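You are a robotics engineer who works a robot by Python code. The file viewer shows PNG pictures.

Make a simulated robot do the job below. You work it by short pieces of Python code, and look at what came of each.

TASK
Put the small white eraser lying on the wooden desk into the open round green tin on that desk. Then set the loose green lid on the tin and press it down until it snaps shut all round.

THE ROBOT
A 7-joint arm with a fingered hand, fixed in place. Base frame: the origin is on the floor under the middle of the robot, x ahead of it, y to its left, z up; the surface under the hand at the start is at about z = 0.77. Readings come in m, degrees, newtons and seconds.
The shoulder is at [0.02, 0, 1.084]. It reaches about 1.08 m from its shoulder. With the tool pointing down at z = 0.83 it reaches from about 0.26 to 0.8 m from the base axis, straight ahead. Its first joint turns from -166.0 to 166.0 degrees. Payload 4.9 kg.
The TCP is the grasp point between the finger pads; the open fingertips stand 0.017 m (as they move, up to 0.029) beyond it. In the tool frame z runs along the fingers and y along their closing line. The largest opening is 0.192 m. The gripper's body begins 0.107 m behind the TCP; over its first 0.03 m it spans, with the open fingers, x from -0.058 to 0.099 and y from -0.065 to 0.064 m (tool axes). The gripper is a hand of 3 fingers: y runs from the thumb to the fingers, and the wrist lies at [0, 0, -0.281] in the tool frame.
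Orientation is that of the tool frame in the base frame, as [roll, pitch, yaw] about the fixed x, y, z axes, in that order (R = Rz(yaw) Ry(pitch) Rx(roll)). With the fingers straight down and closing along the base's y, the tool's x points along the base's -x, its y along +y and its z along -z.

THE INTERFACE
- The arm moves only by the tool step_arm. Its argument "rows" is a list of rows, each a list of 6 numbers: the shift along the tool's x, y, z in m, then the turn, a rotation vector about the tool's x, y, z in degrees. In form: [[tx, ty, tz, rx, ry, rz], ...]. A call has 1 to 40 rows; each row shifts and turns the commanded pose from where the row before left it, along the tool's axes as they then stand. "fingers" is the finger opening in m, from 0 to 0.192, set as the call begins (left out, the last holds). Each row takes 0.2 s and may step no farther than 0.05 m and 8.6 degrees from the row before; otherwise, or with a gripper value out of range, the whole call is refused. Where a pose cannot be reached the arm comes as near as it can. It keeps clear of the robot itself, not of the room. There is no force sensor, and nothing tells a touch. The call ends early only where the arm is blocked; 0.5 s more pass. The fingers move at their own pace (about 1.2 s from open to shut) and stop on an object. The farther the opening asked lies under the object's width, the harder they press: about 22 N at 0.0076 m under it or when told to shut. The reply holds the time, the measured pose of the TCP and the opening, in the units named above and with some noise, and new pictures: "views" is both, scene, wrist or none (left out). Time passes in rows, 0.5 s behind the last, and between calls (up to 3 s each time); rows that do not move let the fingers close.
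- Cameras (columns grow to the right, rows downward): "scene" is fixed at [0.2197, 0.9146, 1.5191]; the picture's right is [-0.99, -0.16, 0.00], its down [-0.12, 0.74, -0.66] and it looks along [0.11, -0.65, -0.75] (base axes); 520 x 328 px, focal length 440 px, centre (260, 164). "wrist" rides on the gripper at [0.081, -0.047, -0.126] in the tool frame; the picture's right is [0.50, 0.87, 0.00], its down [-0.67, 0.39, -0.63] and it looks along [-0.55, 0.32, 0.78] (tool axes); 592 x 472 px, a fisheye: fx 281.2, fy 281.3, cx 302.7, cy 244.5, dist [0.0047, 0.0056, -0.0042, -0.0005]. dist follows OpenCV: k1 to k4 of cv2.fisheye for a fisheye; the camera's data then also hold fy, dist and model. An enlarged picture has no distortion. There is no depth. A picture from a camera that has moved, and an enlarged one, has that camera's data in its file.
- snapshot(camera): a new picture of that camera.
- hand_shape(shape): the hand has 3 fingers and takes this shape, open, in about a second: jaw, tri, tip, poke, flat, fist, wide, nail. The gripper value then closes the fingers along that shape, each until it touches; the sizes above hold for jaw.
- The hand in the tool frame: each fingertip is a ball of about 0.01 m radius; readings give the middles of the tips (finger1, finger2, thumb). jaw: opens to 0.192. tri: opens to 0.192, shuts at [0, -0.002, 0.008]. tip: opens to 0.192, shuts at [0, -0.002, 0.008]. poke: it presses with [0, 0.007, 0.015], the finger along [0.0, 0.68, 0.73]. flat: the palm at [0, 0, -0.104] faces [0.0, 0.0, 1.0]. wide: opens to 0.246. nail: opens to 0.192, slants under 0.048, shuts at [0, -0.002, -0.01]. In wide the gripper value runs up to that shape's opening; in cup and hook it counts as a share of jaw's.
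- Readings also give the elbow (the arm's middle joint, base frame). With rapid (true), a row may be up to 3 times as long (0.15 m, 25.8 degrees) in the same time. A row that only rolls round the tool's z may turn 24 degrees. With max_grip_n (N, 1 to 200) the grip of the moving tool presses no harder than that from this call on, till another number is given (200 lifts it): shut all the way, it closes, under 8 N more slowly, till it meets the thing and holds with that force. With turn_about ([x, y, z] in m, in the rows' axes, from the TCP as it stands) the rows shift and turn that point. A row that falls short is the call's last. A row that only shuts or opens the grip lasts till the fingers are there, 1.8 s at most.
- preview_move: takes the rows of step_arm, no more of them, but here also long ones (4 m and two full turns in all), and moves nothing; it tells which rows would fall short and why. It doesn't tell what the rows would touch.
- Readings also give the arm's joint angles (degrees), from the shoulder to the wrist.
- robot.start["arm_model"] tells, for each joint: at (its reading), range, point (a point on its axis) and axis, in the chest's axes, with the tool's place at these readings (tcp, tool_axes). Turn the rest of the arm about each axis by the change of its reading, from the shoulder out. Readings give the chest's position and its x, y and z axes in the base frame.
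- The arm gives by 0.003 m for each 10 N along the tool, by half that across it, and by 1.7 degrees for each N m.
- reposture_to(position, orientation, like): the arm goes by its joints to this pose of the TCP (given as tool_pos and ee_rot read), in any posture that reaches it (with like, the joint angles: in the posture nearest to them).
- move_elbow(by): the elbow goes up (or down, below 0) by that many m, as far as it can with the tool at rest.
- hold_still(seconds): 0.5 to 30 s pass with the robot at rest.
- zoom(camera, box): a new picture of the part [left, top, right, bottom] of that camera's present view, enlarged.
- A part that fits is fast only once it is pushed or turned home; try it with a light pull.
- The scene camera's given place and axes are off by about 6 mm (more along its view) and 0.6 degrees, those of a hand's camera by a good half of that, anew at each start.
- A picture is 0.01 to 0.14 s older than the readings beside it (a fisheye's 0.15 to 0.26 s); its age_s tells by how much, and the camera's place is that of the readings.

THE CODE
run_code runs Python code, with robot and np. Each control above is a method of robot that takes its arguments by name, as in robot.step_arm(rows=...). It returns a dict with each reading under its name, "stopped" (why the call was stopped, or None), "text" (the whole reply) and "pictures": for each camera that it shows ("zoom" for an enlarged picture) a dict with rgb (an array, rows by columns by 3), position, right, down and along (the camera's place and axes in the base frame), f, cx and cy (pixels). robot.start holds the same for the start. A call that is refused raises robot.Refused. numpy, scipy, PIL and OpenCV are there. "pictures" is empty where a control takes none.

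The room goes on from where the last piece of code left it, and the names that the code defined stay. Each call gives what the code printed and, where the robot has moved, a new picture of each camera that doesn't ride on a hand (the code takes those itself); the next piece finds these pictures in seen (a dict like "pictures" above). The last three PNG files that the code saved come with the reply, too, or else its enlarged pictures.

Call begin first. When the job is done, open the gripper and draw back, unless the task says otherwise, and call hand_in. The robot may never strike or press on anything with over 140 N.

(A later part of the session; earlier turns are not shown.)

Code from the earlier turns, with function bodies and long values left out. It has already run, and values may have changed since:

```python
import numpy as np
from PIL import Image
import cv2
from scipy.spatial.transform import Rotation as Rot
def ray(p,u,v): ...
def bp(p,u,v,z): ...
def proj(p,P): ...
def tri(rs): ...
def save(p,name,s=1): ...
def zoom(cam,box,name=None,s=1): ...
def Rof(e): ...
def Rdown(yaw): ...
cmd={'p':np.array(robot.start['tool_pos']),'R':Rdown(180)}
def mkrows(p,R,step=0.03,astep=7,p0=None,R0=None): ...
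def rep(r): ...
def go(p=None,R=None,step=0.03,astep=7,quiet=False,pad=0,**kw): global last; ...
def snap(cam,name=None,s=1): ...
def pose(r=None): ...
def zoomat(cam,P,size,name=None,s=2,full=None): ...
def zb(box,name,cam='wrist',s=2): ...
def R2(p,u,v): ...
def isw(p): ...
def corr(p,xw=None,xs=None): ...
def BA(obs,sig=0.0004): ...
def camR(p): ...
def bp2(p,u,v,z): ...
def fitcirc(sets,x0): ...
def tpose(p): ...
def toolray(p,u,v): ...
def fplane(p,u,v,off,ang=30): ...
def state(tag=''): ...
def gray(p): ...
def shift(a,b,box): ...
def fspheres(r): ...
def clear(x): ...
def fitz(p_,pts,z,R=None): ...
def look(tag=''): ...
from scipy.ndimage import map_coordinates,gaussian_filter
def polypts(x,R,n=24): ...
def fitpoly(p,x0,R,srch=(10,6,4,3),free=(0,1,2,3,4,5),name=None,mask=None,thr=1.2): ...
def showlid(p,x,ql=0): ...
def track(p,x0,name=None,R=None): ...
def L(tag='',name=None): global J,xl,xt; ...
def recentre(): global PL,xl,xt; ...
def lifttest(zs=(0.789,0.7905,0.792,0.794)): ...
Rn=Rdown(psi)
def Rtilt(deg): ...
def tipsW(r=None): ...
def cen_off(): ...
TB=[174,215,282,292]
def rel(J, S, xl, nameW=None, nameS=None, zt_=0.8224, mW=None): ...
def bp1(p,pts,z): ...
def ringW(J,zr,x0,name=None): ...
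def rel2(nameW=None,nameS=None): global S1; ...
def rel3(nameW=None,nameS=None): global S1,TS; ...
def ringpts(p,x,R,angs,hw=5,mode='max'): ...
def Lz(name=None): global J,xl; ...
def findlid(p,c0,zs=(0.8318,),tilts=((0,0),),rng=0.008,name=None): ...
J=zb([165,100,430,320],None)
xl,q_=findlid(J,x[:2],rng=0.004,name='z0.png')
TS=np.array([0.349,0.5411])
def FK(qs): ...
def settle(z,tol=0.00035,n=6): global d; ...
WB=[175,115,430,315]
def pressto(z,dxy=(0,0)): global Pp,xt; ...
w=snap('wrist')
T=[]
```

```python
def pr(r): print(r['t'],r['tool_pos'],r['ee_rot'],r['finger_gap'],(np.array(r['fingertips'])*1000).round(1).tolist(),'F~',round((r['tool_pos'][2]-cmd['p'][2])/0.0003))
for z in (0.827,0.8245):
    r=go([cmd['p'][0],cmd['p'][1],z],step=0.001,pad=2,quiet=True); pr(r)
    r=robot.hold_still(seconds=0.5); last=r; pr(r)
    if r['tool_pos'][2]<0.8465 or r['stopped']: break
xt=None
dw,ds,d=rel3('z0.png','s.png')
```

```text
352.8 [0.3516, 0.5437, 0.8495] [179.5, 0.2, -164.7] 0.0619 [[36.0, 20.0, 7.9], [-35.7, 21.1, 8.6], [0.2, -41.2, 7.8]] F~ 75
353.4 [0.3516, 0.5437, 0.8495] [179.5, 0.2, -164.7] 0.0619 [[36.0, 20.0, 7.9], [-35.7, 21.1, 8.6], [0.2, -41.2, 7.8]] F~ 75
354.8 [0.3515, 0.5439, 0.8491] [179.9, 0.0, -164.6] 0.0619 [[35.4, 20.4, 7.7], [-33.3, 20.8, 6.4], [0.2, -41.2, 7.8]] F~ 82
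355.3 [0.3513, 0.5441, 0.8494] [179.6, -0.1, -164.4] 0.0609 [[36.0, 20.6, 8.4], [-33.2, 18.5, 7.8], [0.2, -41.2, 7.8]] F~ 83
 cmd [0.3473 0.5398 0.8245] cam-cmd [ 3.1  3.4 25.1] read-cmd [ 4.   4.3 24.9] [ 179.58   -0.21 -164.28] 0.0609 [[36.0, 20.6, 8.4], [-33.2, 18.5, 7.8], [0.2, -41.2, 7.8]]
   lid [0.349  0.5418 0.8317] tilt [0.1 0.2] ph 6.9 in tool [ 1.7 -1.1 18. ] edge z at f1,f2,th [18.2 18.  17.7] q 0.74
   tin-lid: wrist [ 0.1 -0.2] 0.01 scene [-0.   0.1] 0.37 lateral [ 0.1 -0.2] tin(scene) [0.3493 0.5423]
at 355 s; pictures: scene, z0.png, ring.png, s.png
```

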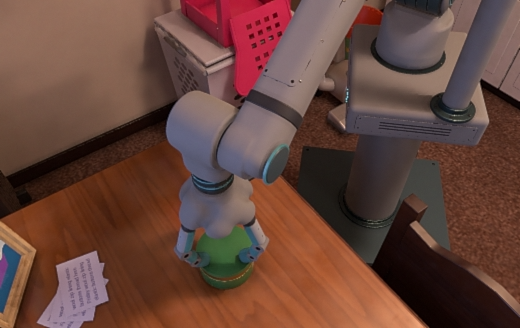

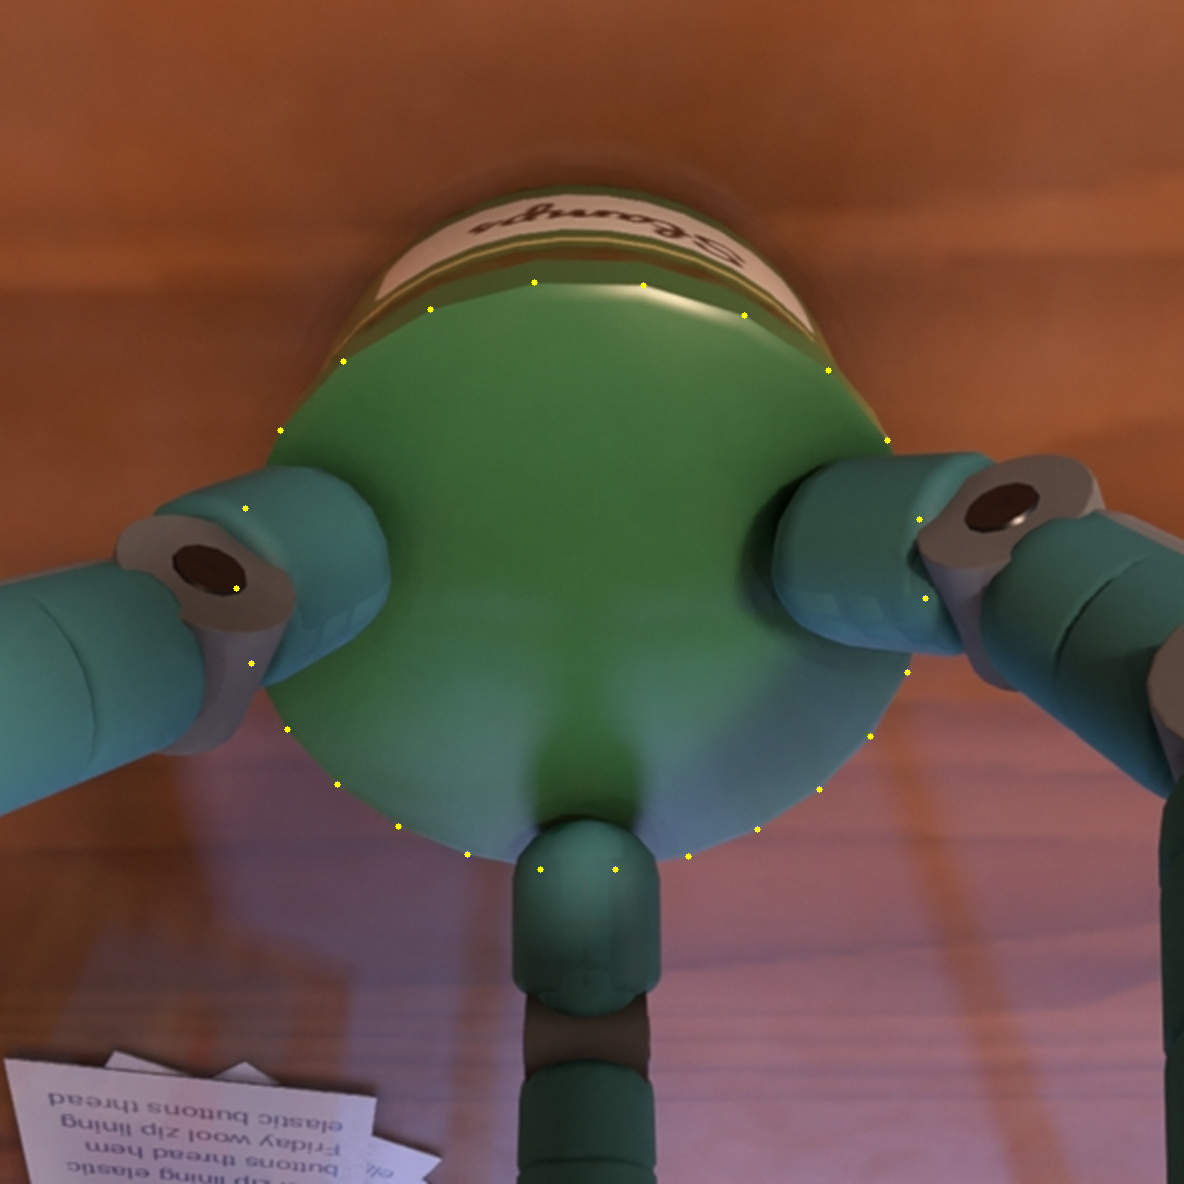

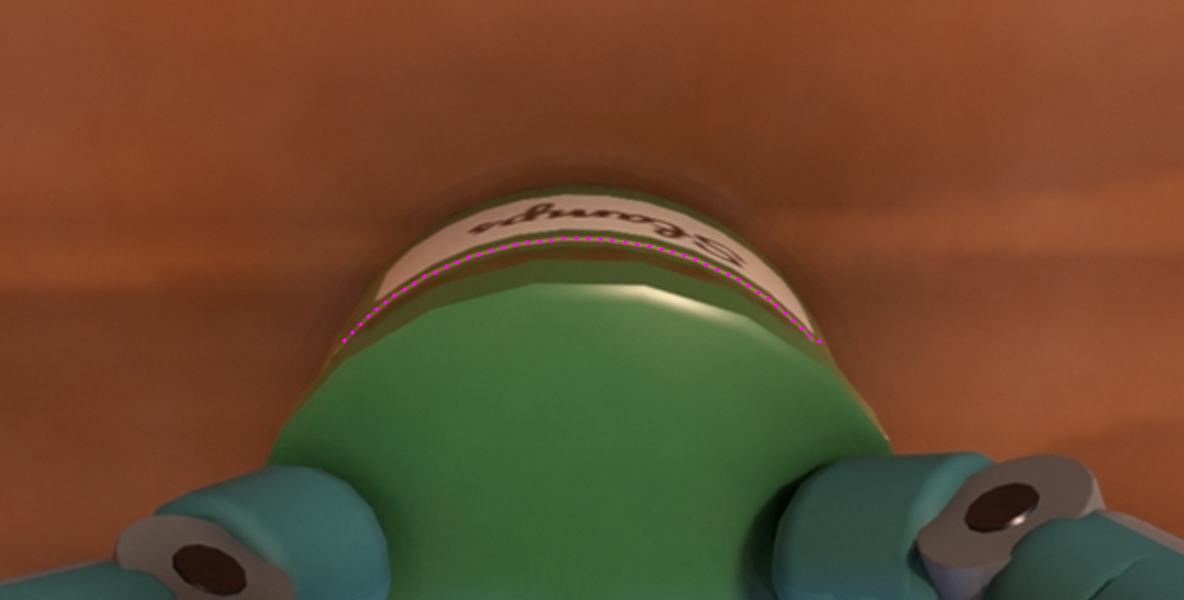

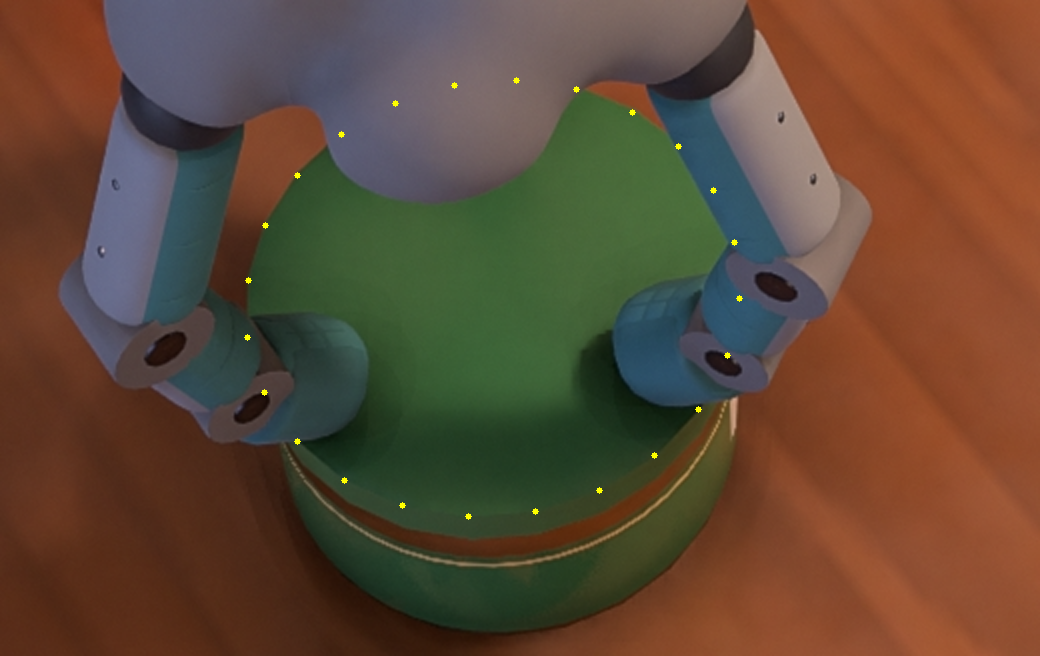

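```python
for z in (0.829,0.833,0.837,0.840,0.8425):
    r=go([cmd['p'][0],cmd['p'][1],z],step=0.001,pad=3,quiet=True); pr(r); print('    ',r['joint angles'])
xt=None
dw,ds,d=rel3()
S2=zoom('scene',[195,250,265,292])
acc=np.mean([zoom('scene',[195,250,265,292])['rgb'].astype(float) for i in range(4)],0)
I=cv2.resize(np.clip(acc*1.8,0,255).astype(np.uint8),None,fx=2,fy=2,interpolation=cv2.INTER_CUBIC)
q=corr(S2)
def circ(c,R,z,angs): return np.array([[c[0]+R*np.cos(a),c[1]+R*np.sin(a),z] for a in np.radians(angs)])
for R_,z_,col in ((0.0511,0.8316,(255,255,0)),(0.0511,0.8219,(0,255,255)),(0.0496,0.810,(255,0,255)),(0.0496,0.772,(255,255,255))):
    for v in proj(q,circ(TS,R_,z_,np.arange(60,170,10))): cv2.circle(I,tuple(np.round(v*2+0.5).astype(int)),2,col,-1)
Image.fromarray(I).save('s.png')
W2=zoom('wrist',[240,135,365,200],'w.png')
```

```text
357.4 [0.3511, 0.5439, 0.8492] [179.5, -0.1, -164.3] 0.0622 [[34.9, 21.0, 8.0], [-34.3, 18.7, 6.3], [-0.7, -40.8, 7.8]] F~ 67
     [-64.6, 30.3, 20.1, 72.1, 0.6, 57.2, -41.4]
359.3 [0.3499, 0.5436, 0.8501] [179.4, 0.1, -164.4] 0.0617 [[33.2, 21.6, 7.8], [-35.1, 20.9, 7.6], [0.0, -41.0, 7.1]] F~ 57
     [-64.8, 29.8, 20.4, 72.7, 0.4, 56.6, -40.9]
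360.8 [0.3501, 0.5433, 0.8503] [179.5, 0.2, -164.7] 0.0605 [[33.2, 21.6, 7.8], [-35.1, 20.9, 7.6], [0.0, -41.0, 7.1]] F~ 44
     [-64.9, 29.8, 20.4, 72.7, 0.1, 56.7, -40.5]
362.1 [0.3495, 0.5424, 0.8507] [179.3, 0.3, -164.9] 0.062 [[33.2, 21.6, 7.8], [-35.2, 20.4, 8.2], [0.0, -41.0, 7.1]] F~ 36
     [-64.8, 29.5, 20.5, 73.0, 0.3, 56.3, -40.5]
363.8 [0.3499, 0.5419, 0.8509] [179.5, 0.1, -165.0] 0.0629 [[36.8, 21.1, 8.0], [-35.2, 20.4, 8.2], [0.0, -41.0, 7.1]] F~ 28
     [-64.7, 29.6, 20.4, 72.9, 0.4, 56.6, -40.5]
 cmd [0.3473 0.5398 0.8425] cam-cmd [2.4 2.  7.4] read-cmd [2.6 2.1 8.4] [ 1.7957e+02  3.0000e-02 -1.6492e+02] 0.0629 [[36.8, 21.1, 8.0], [-35.2, 20.4, 8.2], [0.0, -41.0, 7.1]]
   lid [0.3492 0.5419 0.8319] tilt [-0.3  0.2] ph 6.4 in tool [ 0.5  0.1 18. ] edge z at f1,f2,th [18.  18.5 17.4] q 0.71
   tin-lid: wrist [ 0.2 -0.1] 0.01 scene [-0.1  0.5] 0.44 lateral [ 0.1 -0.2] tin(scene) [0.3491 0.5422]
at 364 s; pictures: scene, ring.png, s.png, w.png
```

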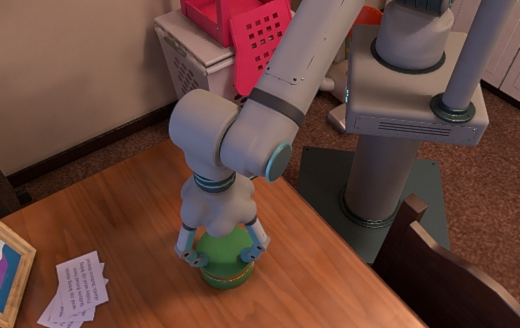

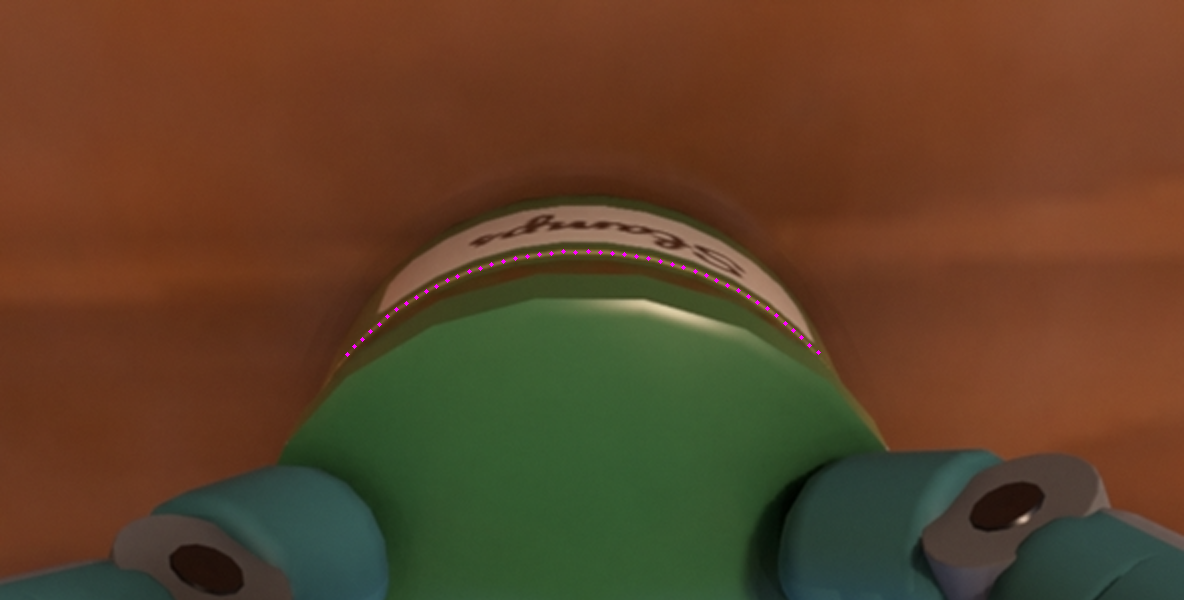

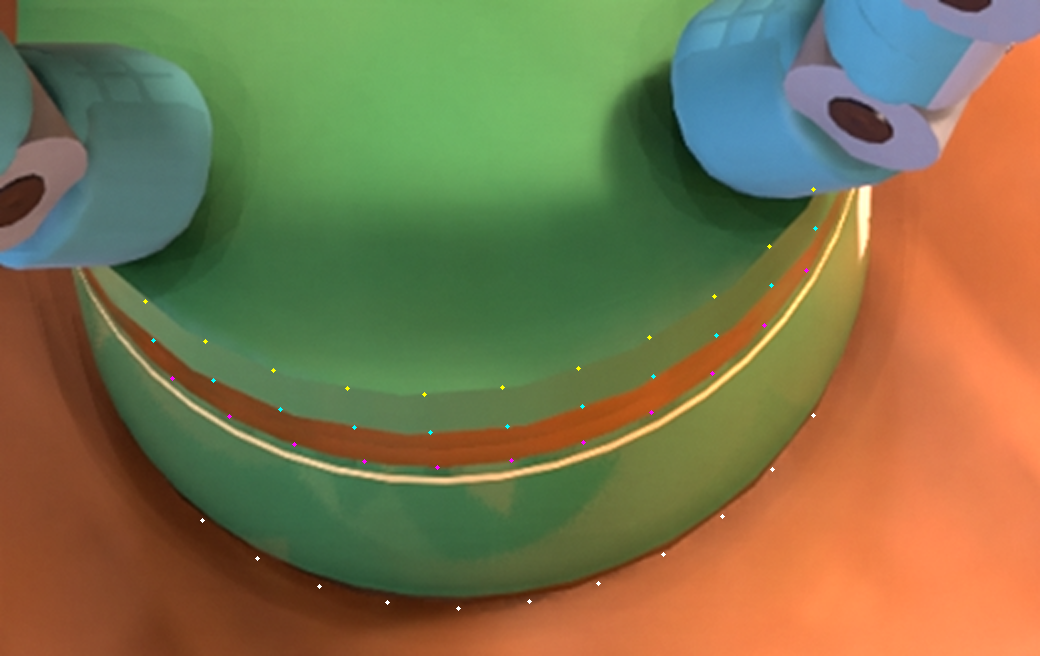

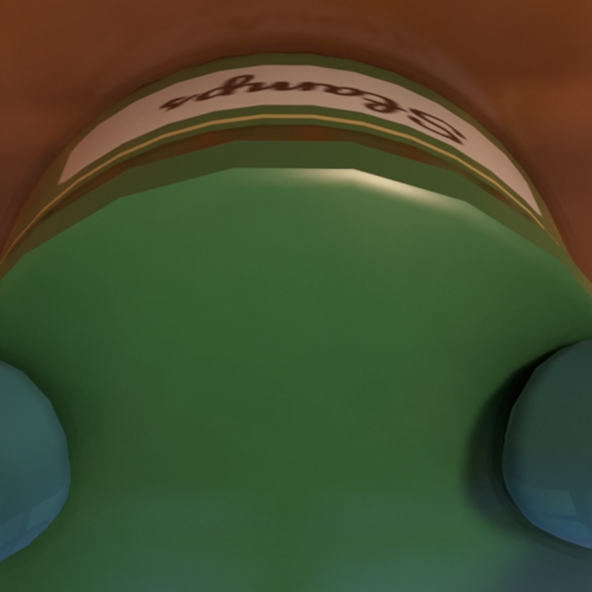

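```python
def labelaz(J,c=None):
    c=xl[:2] if c is None else c
    q=corr(J); out=[]
    an=np.arange(150,300,0.25)
    for dz in (0.033,0.037):
        v=proj(q,circ(c,0.0497,xl[2]-dz,an))
        im=gaussian_filter(J['rgb'][...,2].astype(float),0.7)
        pf=map_coordinates(im,[v[:,1],v[:,0]],order=1,mode='nearest')
        th=0.5*(np.percentile(pf,90)+np.percentile(pf,15)); k=np.where(pf>th)[0]
        out.append((an[k[0]],an[k[-1]]))
    return np.round(out,1).tolist()
print(labelaz(J))
r=go([cmd['p'][0]+0.0005,cmd['p'][1]+0.0007,0.8455],step=0.001,pad=3,quiet=True); pr(r)
xt=None; dw,ds,d=rel3(); print(labelaz(J))
print(Rot.from_matrix(Rn).as_euler('xyz',degrees=True))
def Rz(deg): return Rot.from_euler('z',deg,degrees=True).as_matrix()
for a in (3,6):
    r=go(R=Rz(a)@Rn,astep=1,pad=2,quiet=True); pr(r)
    xt=None; dw,ds,d=rel3('z0.png','s.png'); print(labelaz(J))
```

```text
[[179.2, 262.8], [178.8, 264.2]]
365.7 [0.3489, 0.5418, 0.85] [179.6, -0.1, -165.0] 0.0614 [[36.8, 21.1, 8.0], [-35.7, 20.2, 8.7], [0.0, -40.0, 8.2]] F~ 15
 cmd [0.3478 0.5405 0.8455] cam-cmd [1.9 0.8 4.5] read-cmd [1.1 1.3 4.5] [ 1.7971e+02 -1.2000e-01 -1.6496e+02] 0.0614 [[36.8, 21.1, 8.0], [-35.7, 20.2, 8.7], [0.0, -40.0, 8.2]]
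   lid [0.3493 0.5417 0.8319] tilt [-0.2  0.2] ph 6.6 in tool [ 0.3  0.4 18.1] edge z at f1,f2,th [18.2 18.4 17.8] q 0.71
   tin-lid: wrist [ 0.2 -0.1] 0.0 scene [0.3 0.3] 0.42 lateral [0.4 0.1] tin(scene) [0.3491 0.542 ]
[[179.0, 263.0], [178.5, 263.8]]
[-1.80000000e+02  1.27222187e-14 -1.64761497e+02]
367.2 [0.3488, 0.5416, 0.8496] [179.7, 0.2, -161.9] 0.0623 [[33.3, 20.1, 7.3], [-34.5, 20.2, 6.4], [0.1, -40.3, 6.7]] F~ 14
 cmd [0.3478 0.5405 0.8455] cam-cmd [0.5 1.  3.4] read-cmd [1.  1.1 4.1] [ 179.73    0.19 -161.87] 0.0623 [[33.3, 20.1, 7.3], [-34.5, 20.2, 6.4], [0.1, -40.3, 6.7]]
   lid [0.3482 0.542  0.8312] tilt [-0.2  0.2] ph 7.1 in tool [ 0.1  0.4 17.7] edge z at f1,f2,th [17.5 18.2 17.3] q 0.72
   tin-lid: wrist [ 0.2 -0. ] 0.01 scene [0.  0.4] 0.35 lateral [ 0.2 -0.1] tin(scene) [0.3492 0.542 ]
[[179.8, 263.8], [179.0, 264.2]]
368.7 [0.3489, 0.5406, 0.8503] [-180.0, 0.2, -158.9] 0.0619 [[34.8, 20.1, 7.2], [-34.5, 21.4, 6.8], [0.2, -40.3, 7.7]] F~ 16
 cmd [0.3478 0.5405 0.8455] cam-cmd [ 0.9 -0.9  4.6] read-cmd [1.1 0.1 4.8] [-179.98    0.18 -158.89] 0.0619 [[34.8, 20.1, 7.2], [-34.5, 21.4, 6.8], [0.2, -40.3, 7.7]]
   lid [0.3488 0.5411 0.8323] tilt [0.  0.1] ph 7.7 in tool [-0.6  1.3 17.9] edge z at f1,f2,th [17.6 18.  18. ] q 0.7
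   tin-lid: wrist [ 0.2 -0.1] 0.01 scene [0.5 0.4] 0.41 lateral [0.5 0.2] tin(scene) [0.3492 0.5419]
[[180.2, 264.2], [179.5, 264.8]]
at 369 s; pictures: scene, z0.png, ring.png, s.png
```

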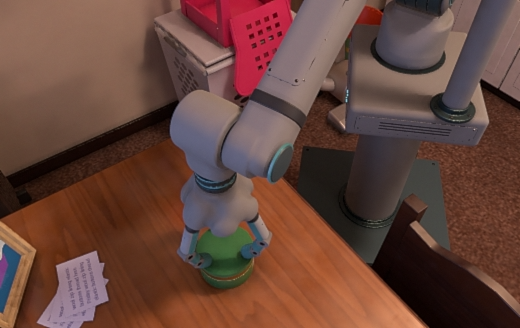

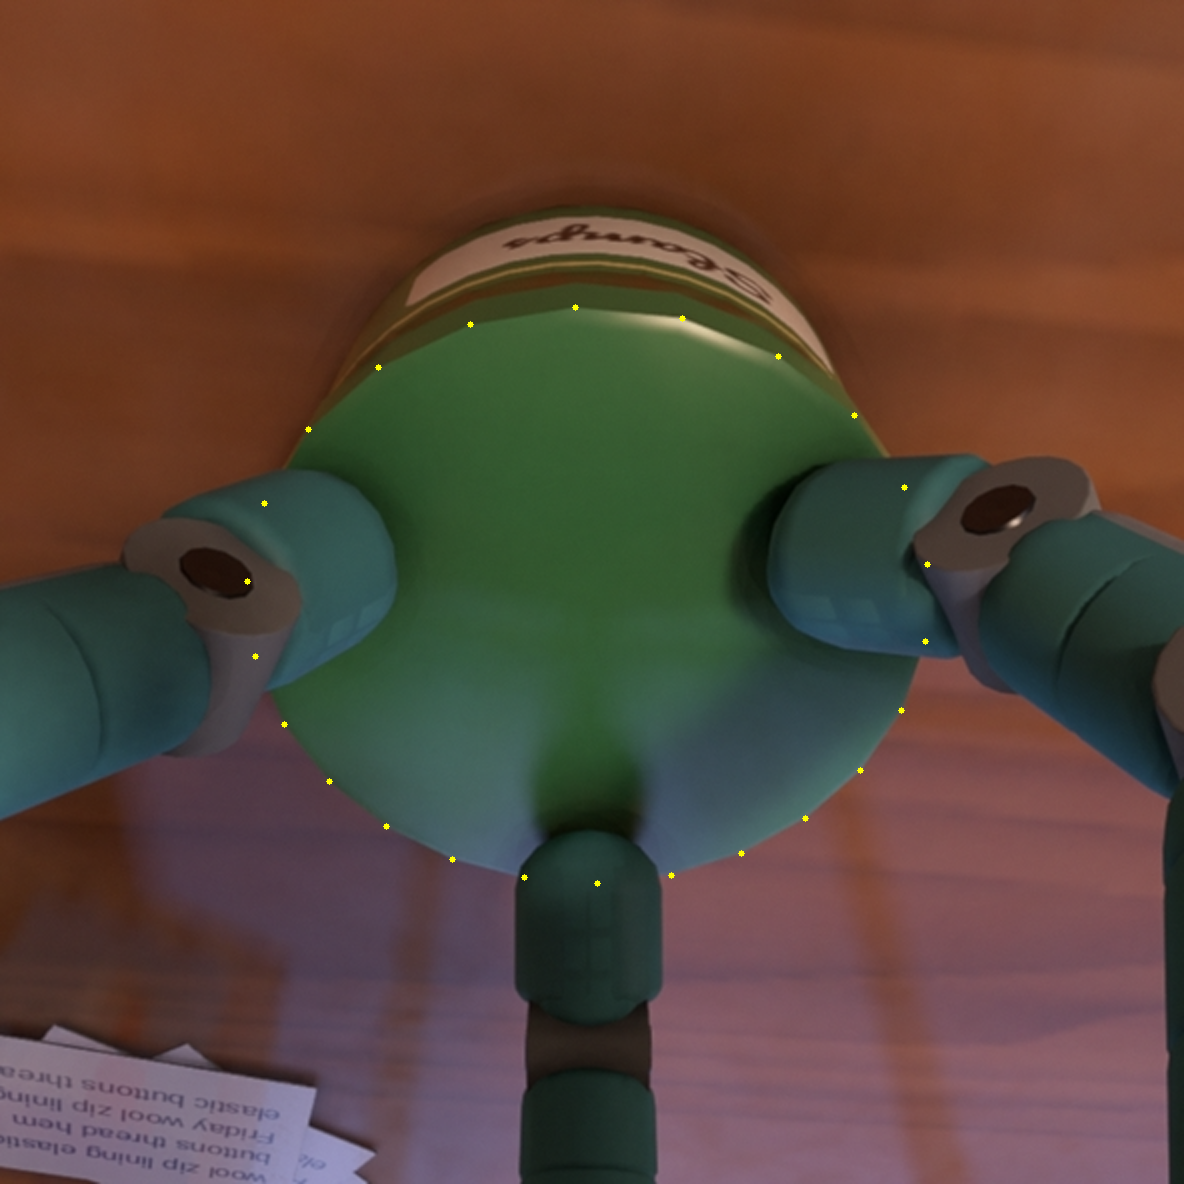

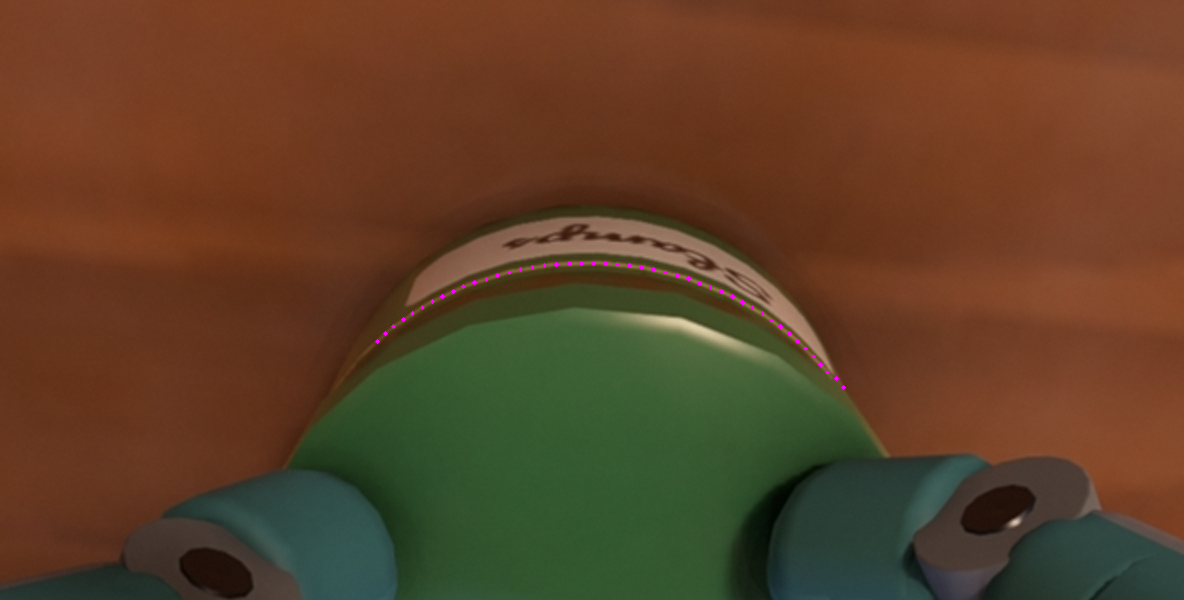

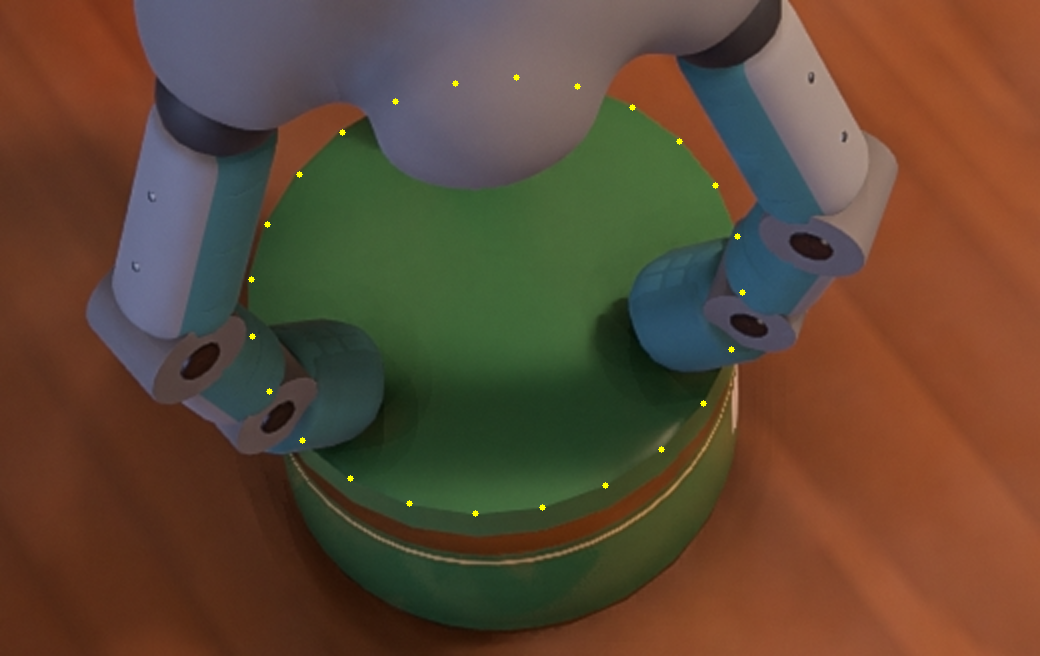

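```python
for z in (0.847,0.8485,0.850,0.852):
    r=go([cmd['p'][0]+0.0001,cmd['p'][1]+0.0002,z],step=0.0005,pad=3,quiet=True); pr(r)
    xt=None; dw,ds,d=rel3()
r=go([cmd['p'][0],cmd['p'][1],0.862],step=0.003,pad=1,quiet=True); pr(r)
r=go(R=Rn,pad=1,quiet=True); pr(r)
xt=None; dw,ds,d=rel3('z0.png','s.png'); print(labelaz(J))
```

```text
370.4 [0.3484, 0.5407, 0.8507] [179.8, 0.1, -158.7] 0.0621 [[34.9, 20.0, 7.8], [-35.6, 21.1, 7.8], [-0.8, -40.4, 7.8]] F~ 12
 cmd [0.3479 0.5407 0.847 ] cam-cmd [1.3 0.4 2.3] read-cmd [ 0.5 -0.   3.7] [ 1.7985e+02  2.0000e-02 -1.5864e+02] 0.0621 [[34.9, 20.0, 7.8], [-35.6, 21.1, 7.8], [-0.8, -40.4, 7.8]]
   lid [0.3495 0.5424 0.8311] tilt [-0.2  0.2] ph 7.8 in tool [-0.7  1.  18.2] edge z at f1,f2,th [18.1 18.5 18. ] q 0.74
   tin-lid: wrist [ 0.3 -0.1] 0.01 scene [0.1 0.3] 0.44 lateral [ 0.3 -0.1] tin(scene) [0.349  0.5419]
372.1 [0.3489, 0.5401, 0.8496] [179.9, 0.0, -158.8] 0.0618 [[35.7, 21.7, 8.7], [-35.7, 20.5, 7.9], [0.0, -40.0, 7.8]] F~ 4
 cmd [0.348  0.5409 0.8485] cam-cmd [ 1.5 -1.2  2.4] read-cmd [ 0.9 -0.8  1.1] [-1.7997e+02 -1.0000e-02 -1.5885e+02] 0.0618 [[35.7, 21.7, 8.7], [-35.7, 20.5, 7.9], [0.0, -40.0, 7.8]]
   lid [0.3493 0.5417 0.8326] tilt [-0.2 -0. ] ph 7.3 in tool [-0.6  2.  18.2] edge z at f1,f2,th [18.3 18.3 18.1] q 0.71
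   tin-lid: wrist [ 0.4 -0.1] 0.01 scene [-0.   0.3] 0.48 lateral [ 0.2 -0.3] tin(scene) [0.349  0.5419]
373.8 [0.3477, 0.5391, 0.8511] [179.9, -0.1, -158.7] 0.0624 [[36.0, 20.1, 8.5], [-35.8, 20.9, 8.1], [0.2, -40.8, 7.9]] F~ 4
 cmd [0.3481 0.5411 0.85  ] cam-cmd [ 0.7 -1.6  1.3] read-cmd [-0.4 -2.   1.1] [-1.7999e+02 -6.0000e-02 -1.5880e+02] 0.0624 [[36.0, 20.1, 8.5], [-35.8, 20.9, 8.1], [0.2, -40.8, 7.9]]
   lid [0.3488 0.5405 0.8327] tilt [-0.1  0. ] ph 7.9 in tool [-0.4  1.  18.6] edge z at f1,f2,th [18.7 18.7 18.5] q 0.72
   tin-lid: wrist [0.8 1. ] 0.03 scene [0.6 1.4] 0.39 lateral [0.7 1. ] tin(scene) [0.349  0.5418]
375.5 [0.3479, 0.5399, 0.8509] [180.0, 0.0, -158.7] 0.0631 [[34.8, 20.2, 7.8], [-35.8, 20.9, 8.1], [0.2, -40.8, 7.9]] F~ -4
 cmd [0.3482 0.5413 0.852 ] cam-cmd [ 1.3 -1.1  0.5] read-cmd [-0.3 -1.4 -1.1] [ 1.7993e+02  7.0000e-02 -1.5873e+02] 0.0631 [[34.8, 20.2, 7.8], [-35.8, 20.9, 8.1], [0.2, -40.8, 7.9]]
   lid [0.3494 0.5406 0.8331] tilt [-0.   0.1] ph 7.9 in tool [-0.   0.4 19.3] edge z at f1,f2,th [19.2 19.5 19.3] q 0.73
   tin-lid: wrist [0.7 1.1] 0.02 scene [0.3 1.3] 0.44 lateral [0.4 0.8] tin(scene) [0.349  0.5418]
376.7 [0.3477, 0.5392, 0.8603] [180.0, 0.0, -158.7] 0.0631 [[34.8, 20.2, 7.8], [-35.8, 20.9, 8.1], [0.2, -40.8, 7.9]] F~ -6
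377.3 [0.3478, 0.5392, 0.8607] [-180.0, 0.0, -164.7] 0.0631 [[34.8, 20.2, 7.8], [-35.8, 20.9, 8.1], [0.2, -40.8, 7.9]] F~ -4
 cmd [0.3482 0.5413 0.862 ] cam-cmd [-0.5 -1.6 -1. ] read-cmd [-0.4 -2.1 -1.3] [-1.7993e+02 -5.0000e-02 -1.6449e+02] 0.0631 [[34.8, 20.2, 7.8], [-35.8, 20.9, 8.1], [0.2, -40.8, 7.9]]
   lid [0.3475 0.5399 0.8314] tilt [-0.2  0.3] ph 7.3 in tool [ 0.1  0.2 29.6] edge z at f1,f2,th [29.4 29.8 29.5] q 0.79
   tin-lid: wrist [0.7 1. ] 0.03 scene [1.  1.6] 0.41 lateral [1.  1.3] tin(scene) [0.349  0.5418]
[[179.8, 261.0], [180.2, 258.8]]
at 377 s; pictures: scene, z0.png, ring.png, s.png
```

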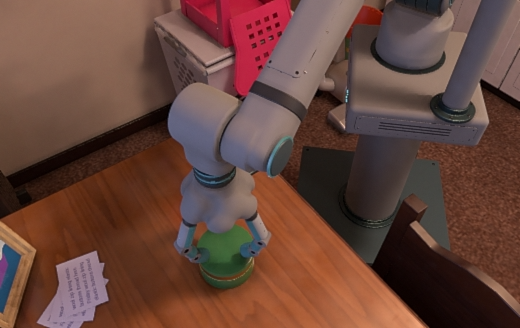

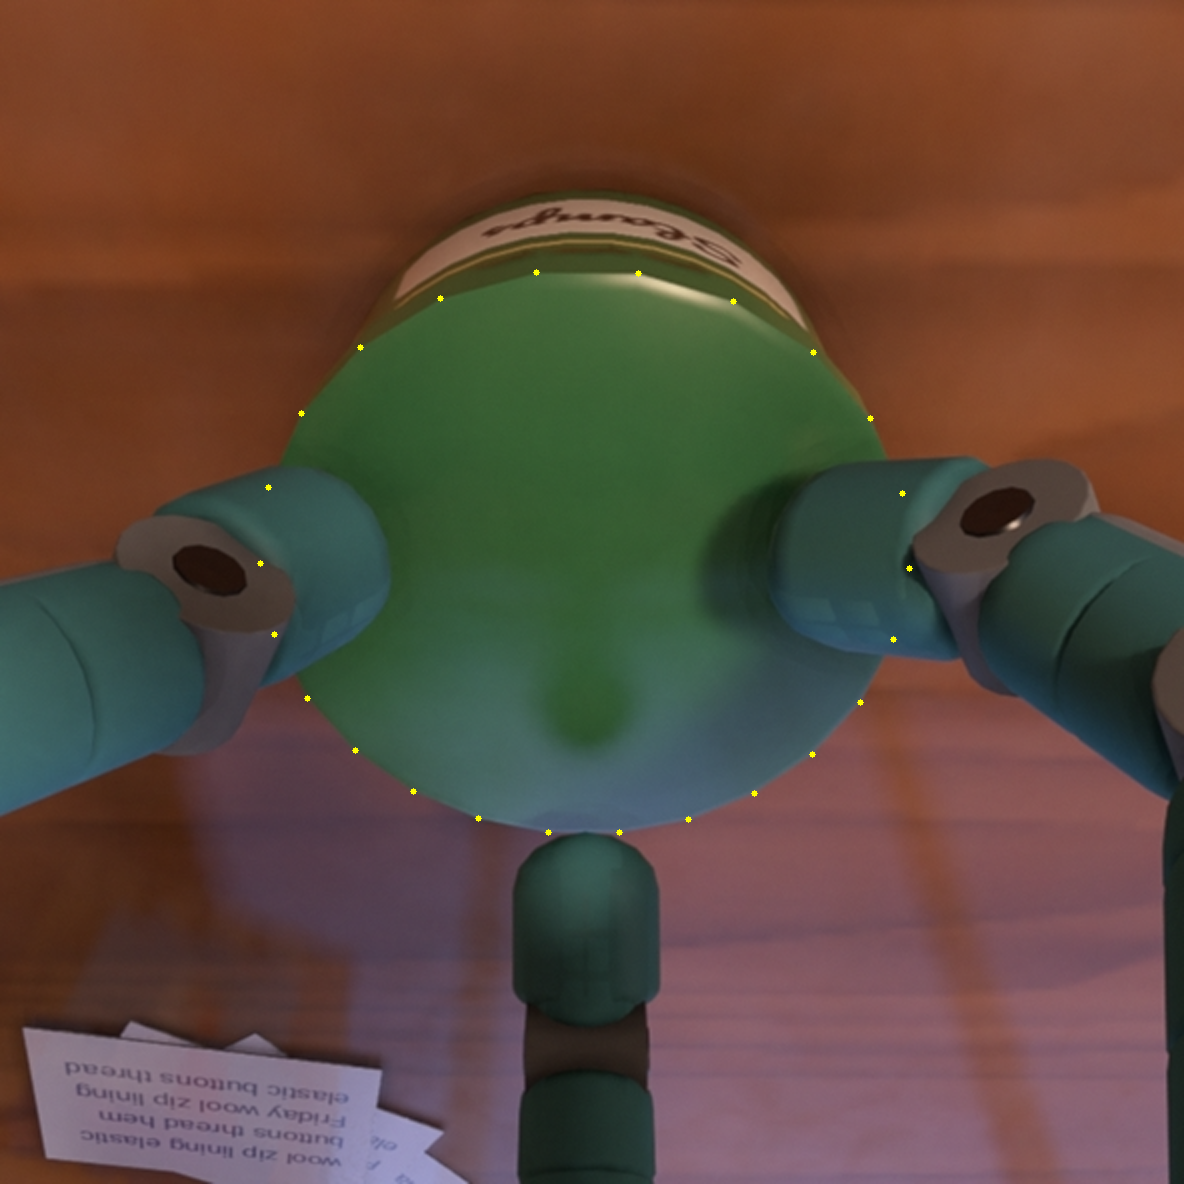

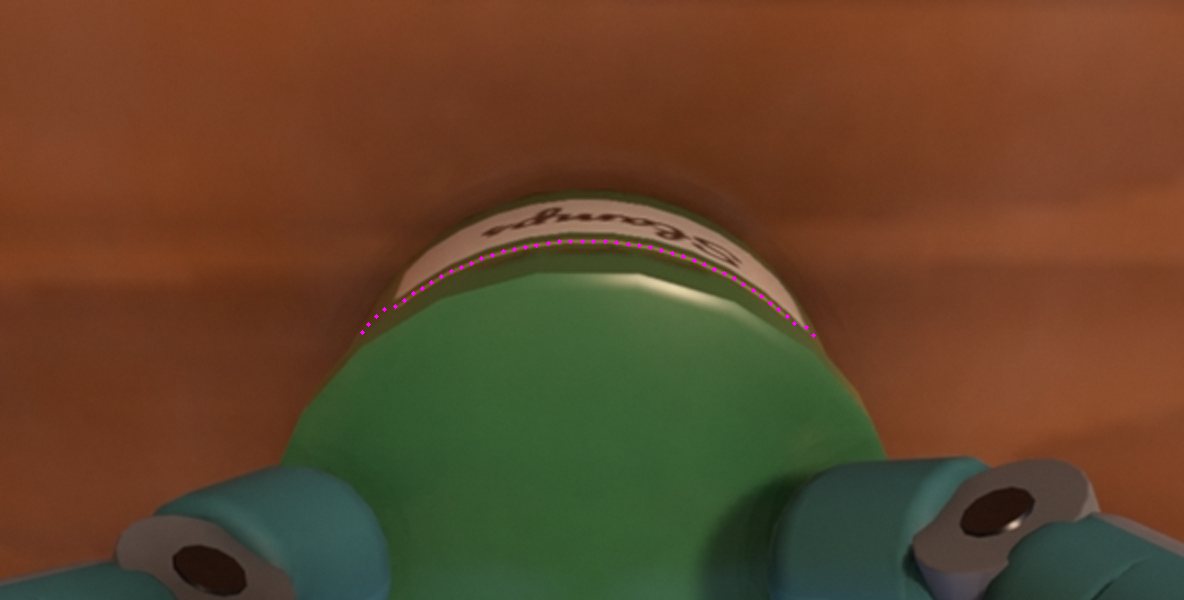

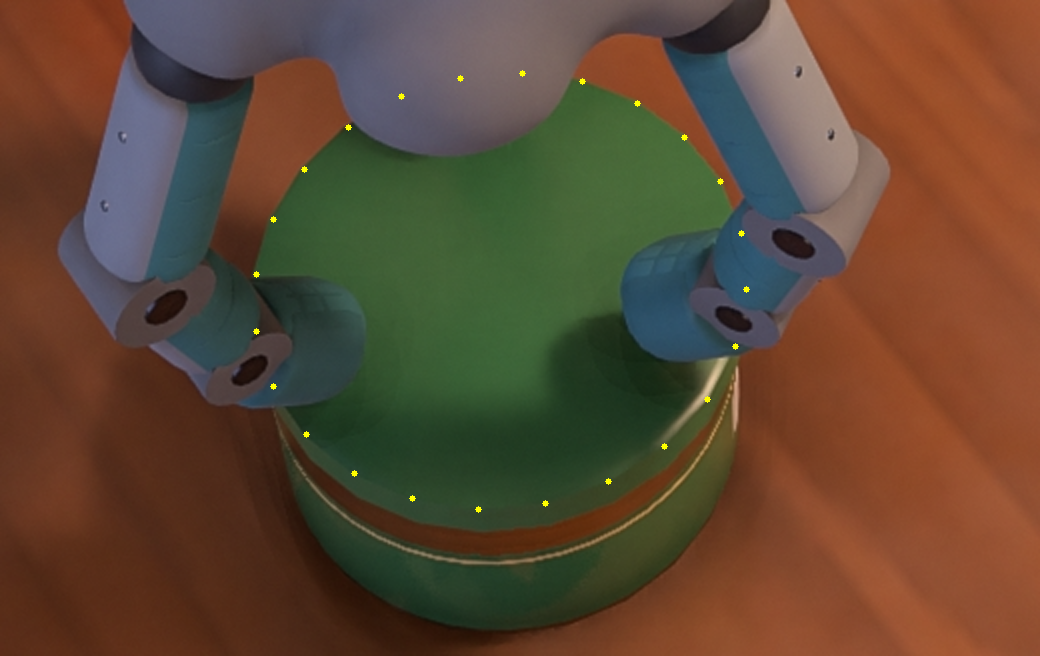

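```python
r=go(fingers=0.118,pad=6,quiet=True,max_grip_n=200); pr(r)
xt=None; c=L('open')
def centre_tool(z,n=2):
    global xt
    for i in range(n):
        xt=None; c=L()
        dxy=(cmd['R']@np.array([c[0],c[1],0]))[:2]
        if np.linalg.norm(dxy)<0.0005 and abs(cmd['p'][2]-z)<1e-4: break
        go([cmd['p'][0]+dxy[0],cmd['p'][1]+dxy[1],z],step=0.005,pad=2,quiet=True)
centre_tool(0.851,2)
xt=None; c=L('above','z0.png')
```

```text
379.5 [0.3478, 0.5393, 0.8608] [-180.0, 0.0, -164.7] 0.118 [[58.5, 33.7, 8.0], [-58.7, 34.3, 8.1], [0.4, -68.5, 7.5]] F~ -4
open cmd [0.3482 0.5413 0.862 ] cam-cmd [-0.4 -1.5 -0.8] read-cmd [-0.4 -2.  -1.2] [-1.7994e+02 -4.0000e-02 -1.6446e+02] 0.118 [[58.5, 33.7, 8.0], [-58.7, 34.3, 8.1], [0.4, -68.5, 7.5]]
   lid [0.3476 0.5399 0.8319] tilt [-0.2  0.2] ph 7.9 in tool [ 0.1  0.2 29.3] edge z at f1,f2,th [29.2 29.5 29.3] q 0.99
 cmd [0.3482 0.5413 0.862 ] cam-cmd [-0.4 -1.5 -0.8] read-cmd [-0.4 -2.  -1.2] [-1.7994e+02 -4.0000e-02 -1.6446e+02] 0.118 [[58.5, 33.7, 8.0], [-58.7, 34.3, 8.1], [0.4, -68.5, 7.5]]
   lid [0.3476 0.5399 0.8318] tilt [-0.2  0.2] ph 7.9 in tool [ 0.1  0.2 29.4] edge z at f1,f2,th [29.2 29.5 29.3] q 1.0
 cmd [0.348  0.5415 0.851 ] cam-cmd [ 0.4 -1.6 -0.1] read-cmd [ 1.4 -2.3  0. ] [ 1.7997e+02 -4.0000e-02 -1.6459e+02] 0.118 [[58.5, 33.7, 8.0], [-58.7, 34.3, 8.1], [0.4, -68.5, 7.5]]
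   lid [0.3477 0.5406 0.8321] tilt [-0.2  0.2] ph 7.7 in tool [ 0.5  0.9 18.8] edge z at f1,f2,th [18.6 19.  18.6] q 0.95
above cmd [0.3473 0.5422 0.851 ] cam-cmd [-0.1 -1.2 -0.4] read-cmd [ 0.6 -1.8 -0.6] [ 1.7995e+02 -1.1000e-01 -1.6457e+02] 0.118 [[58.5, 33.7, 8.0], [-58.7, 34.3, 8.1], [0.4, -68.5, 7.5]]
   lid [0.3477 0.5408 0.8322] tilt [-0.1  0.3] ph 7.8 in tool [-0.4 -0.3 18.4] edge z at f1,f2,th [18.2 18.6 18.3] q 0.96
at 381 s; pictures: scene, z0.png
```

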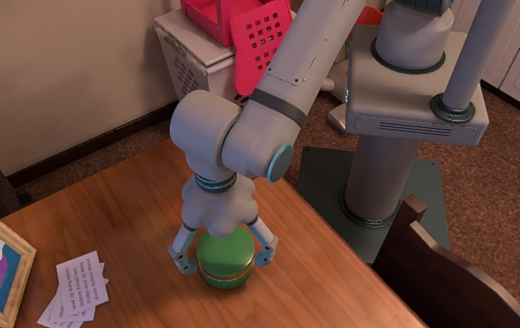

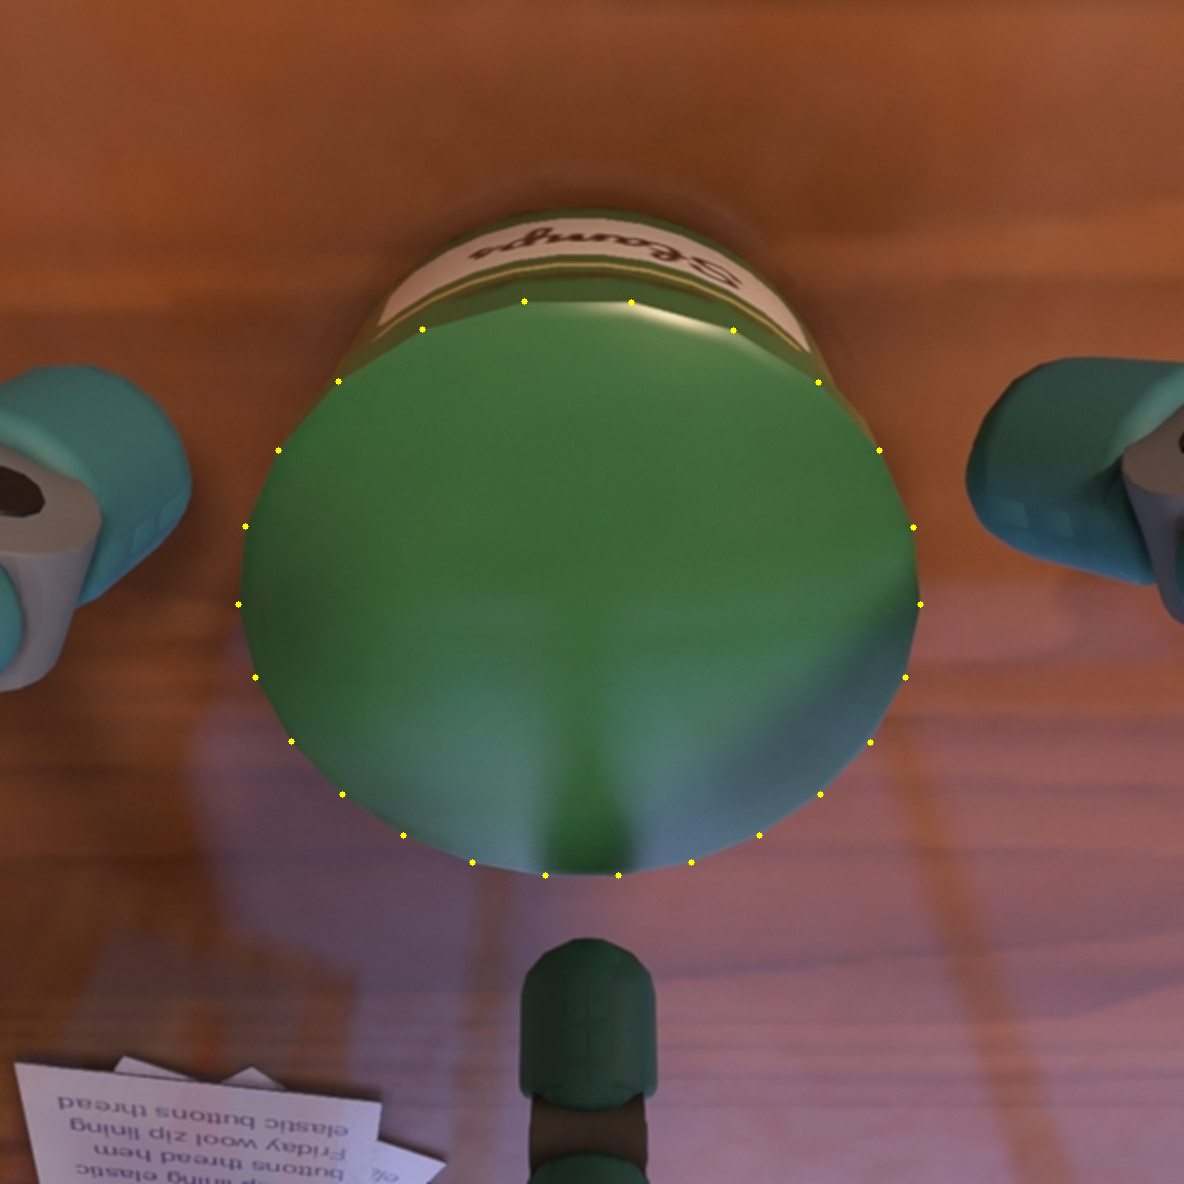

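```python
go([cmd['p'][0]+0.0002,cmd['p'][1]-0.0002,0.8335],step=0.004,pad=2,quiet=True)
WB=[175,120,430,320]
centre_tool(0.8335,2)
r=go(fingers=0.108,pad=4,quiet=True)
xt=None; c=L('108','z0.png')
```

```text
cmd [0.3475 0.542  0.8335] cam-cmd [-0.4 -0.5 -0.1] read-cmd [ 0.2 -0.8  0. ] [-1.7999e+02 -6.0000e-02 -1.6448e+02] 0.118 [[58.5, 33.7, 8.0], [-58.7, 34.3, 8.1], [0.4, -68.5, 7.5]]
   lid [0.3477 0.5408 0.8321] tilt [-0.1  0.2] ph 8.0 in tool [-0.4 -0.9  1.3] edge z at f1,f2,th [1.2 1.5 1.3] q 0.94
 cmd [0.3481 0.5413 0.8335] cam-cmd [ 1.8 -0.5  0.1] read-cmd [ 0.4 -0.5 -1.1] [-1.7996e+02  2.0000e-02 -1.6460e+02] 0.118 [[58.5, 33.7, 8.0], [-58.7, 34.3, 8.1], [0.4, -68.5, 7.5]]
   lid [0.3492 0.5408 0.8323] tilt [-0.1  0.1] ph 7.9 in tool [0.6 0.3 1.3] edge z at f1,f2,th [1.2 1.4 1.2] q 0.91
108 cmd [0.3475 0.5414 0.8335] cam-cmd [-0.  -0.6 -0.1] read-cmd [0.7 0.1 0. ] [ 1.7998e+02 -1.6000e-01 -1.6448e+02] 0.108 [[55.1, 32.1, 8.0], [-55.4, 32.0, 7.4], [-0.7, -63.6, 6.8]]
   lid [0.3476 0.541  0.8319] tilt [-0.1  0.3] ph 7.9 in tool [-0.2  0.2  1.4] edge z at f1,f2,th [1.3 1.6 1.4] q 0.92
at 386 s; pictures: scene, z0.png
```

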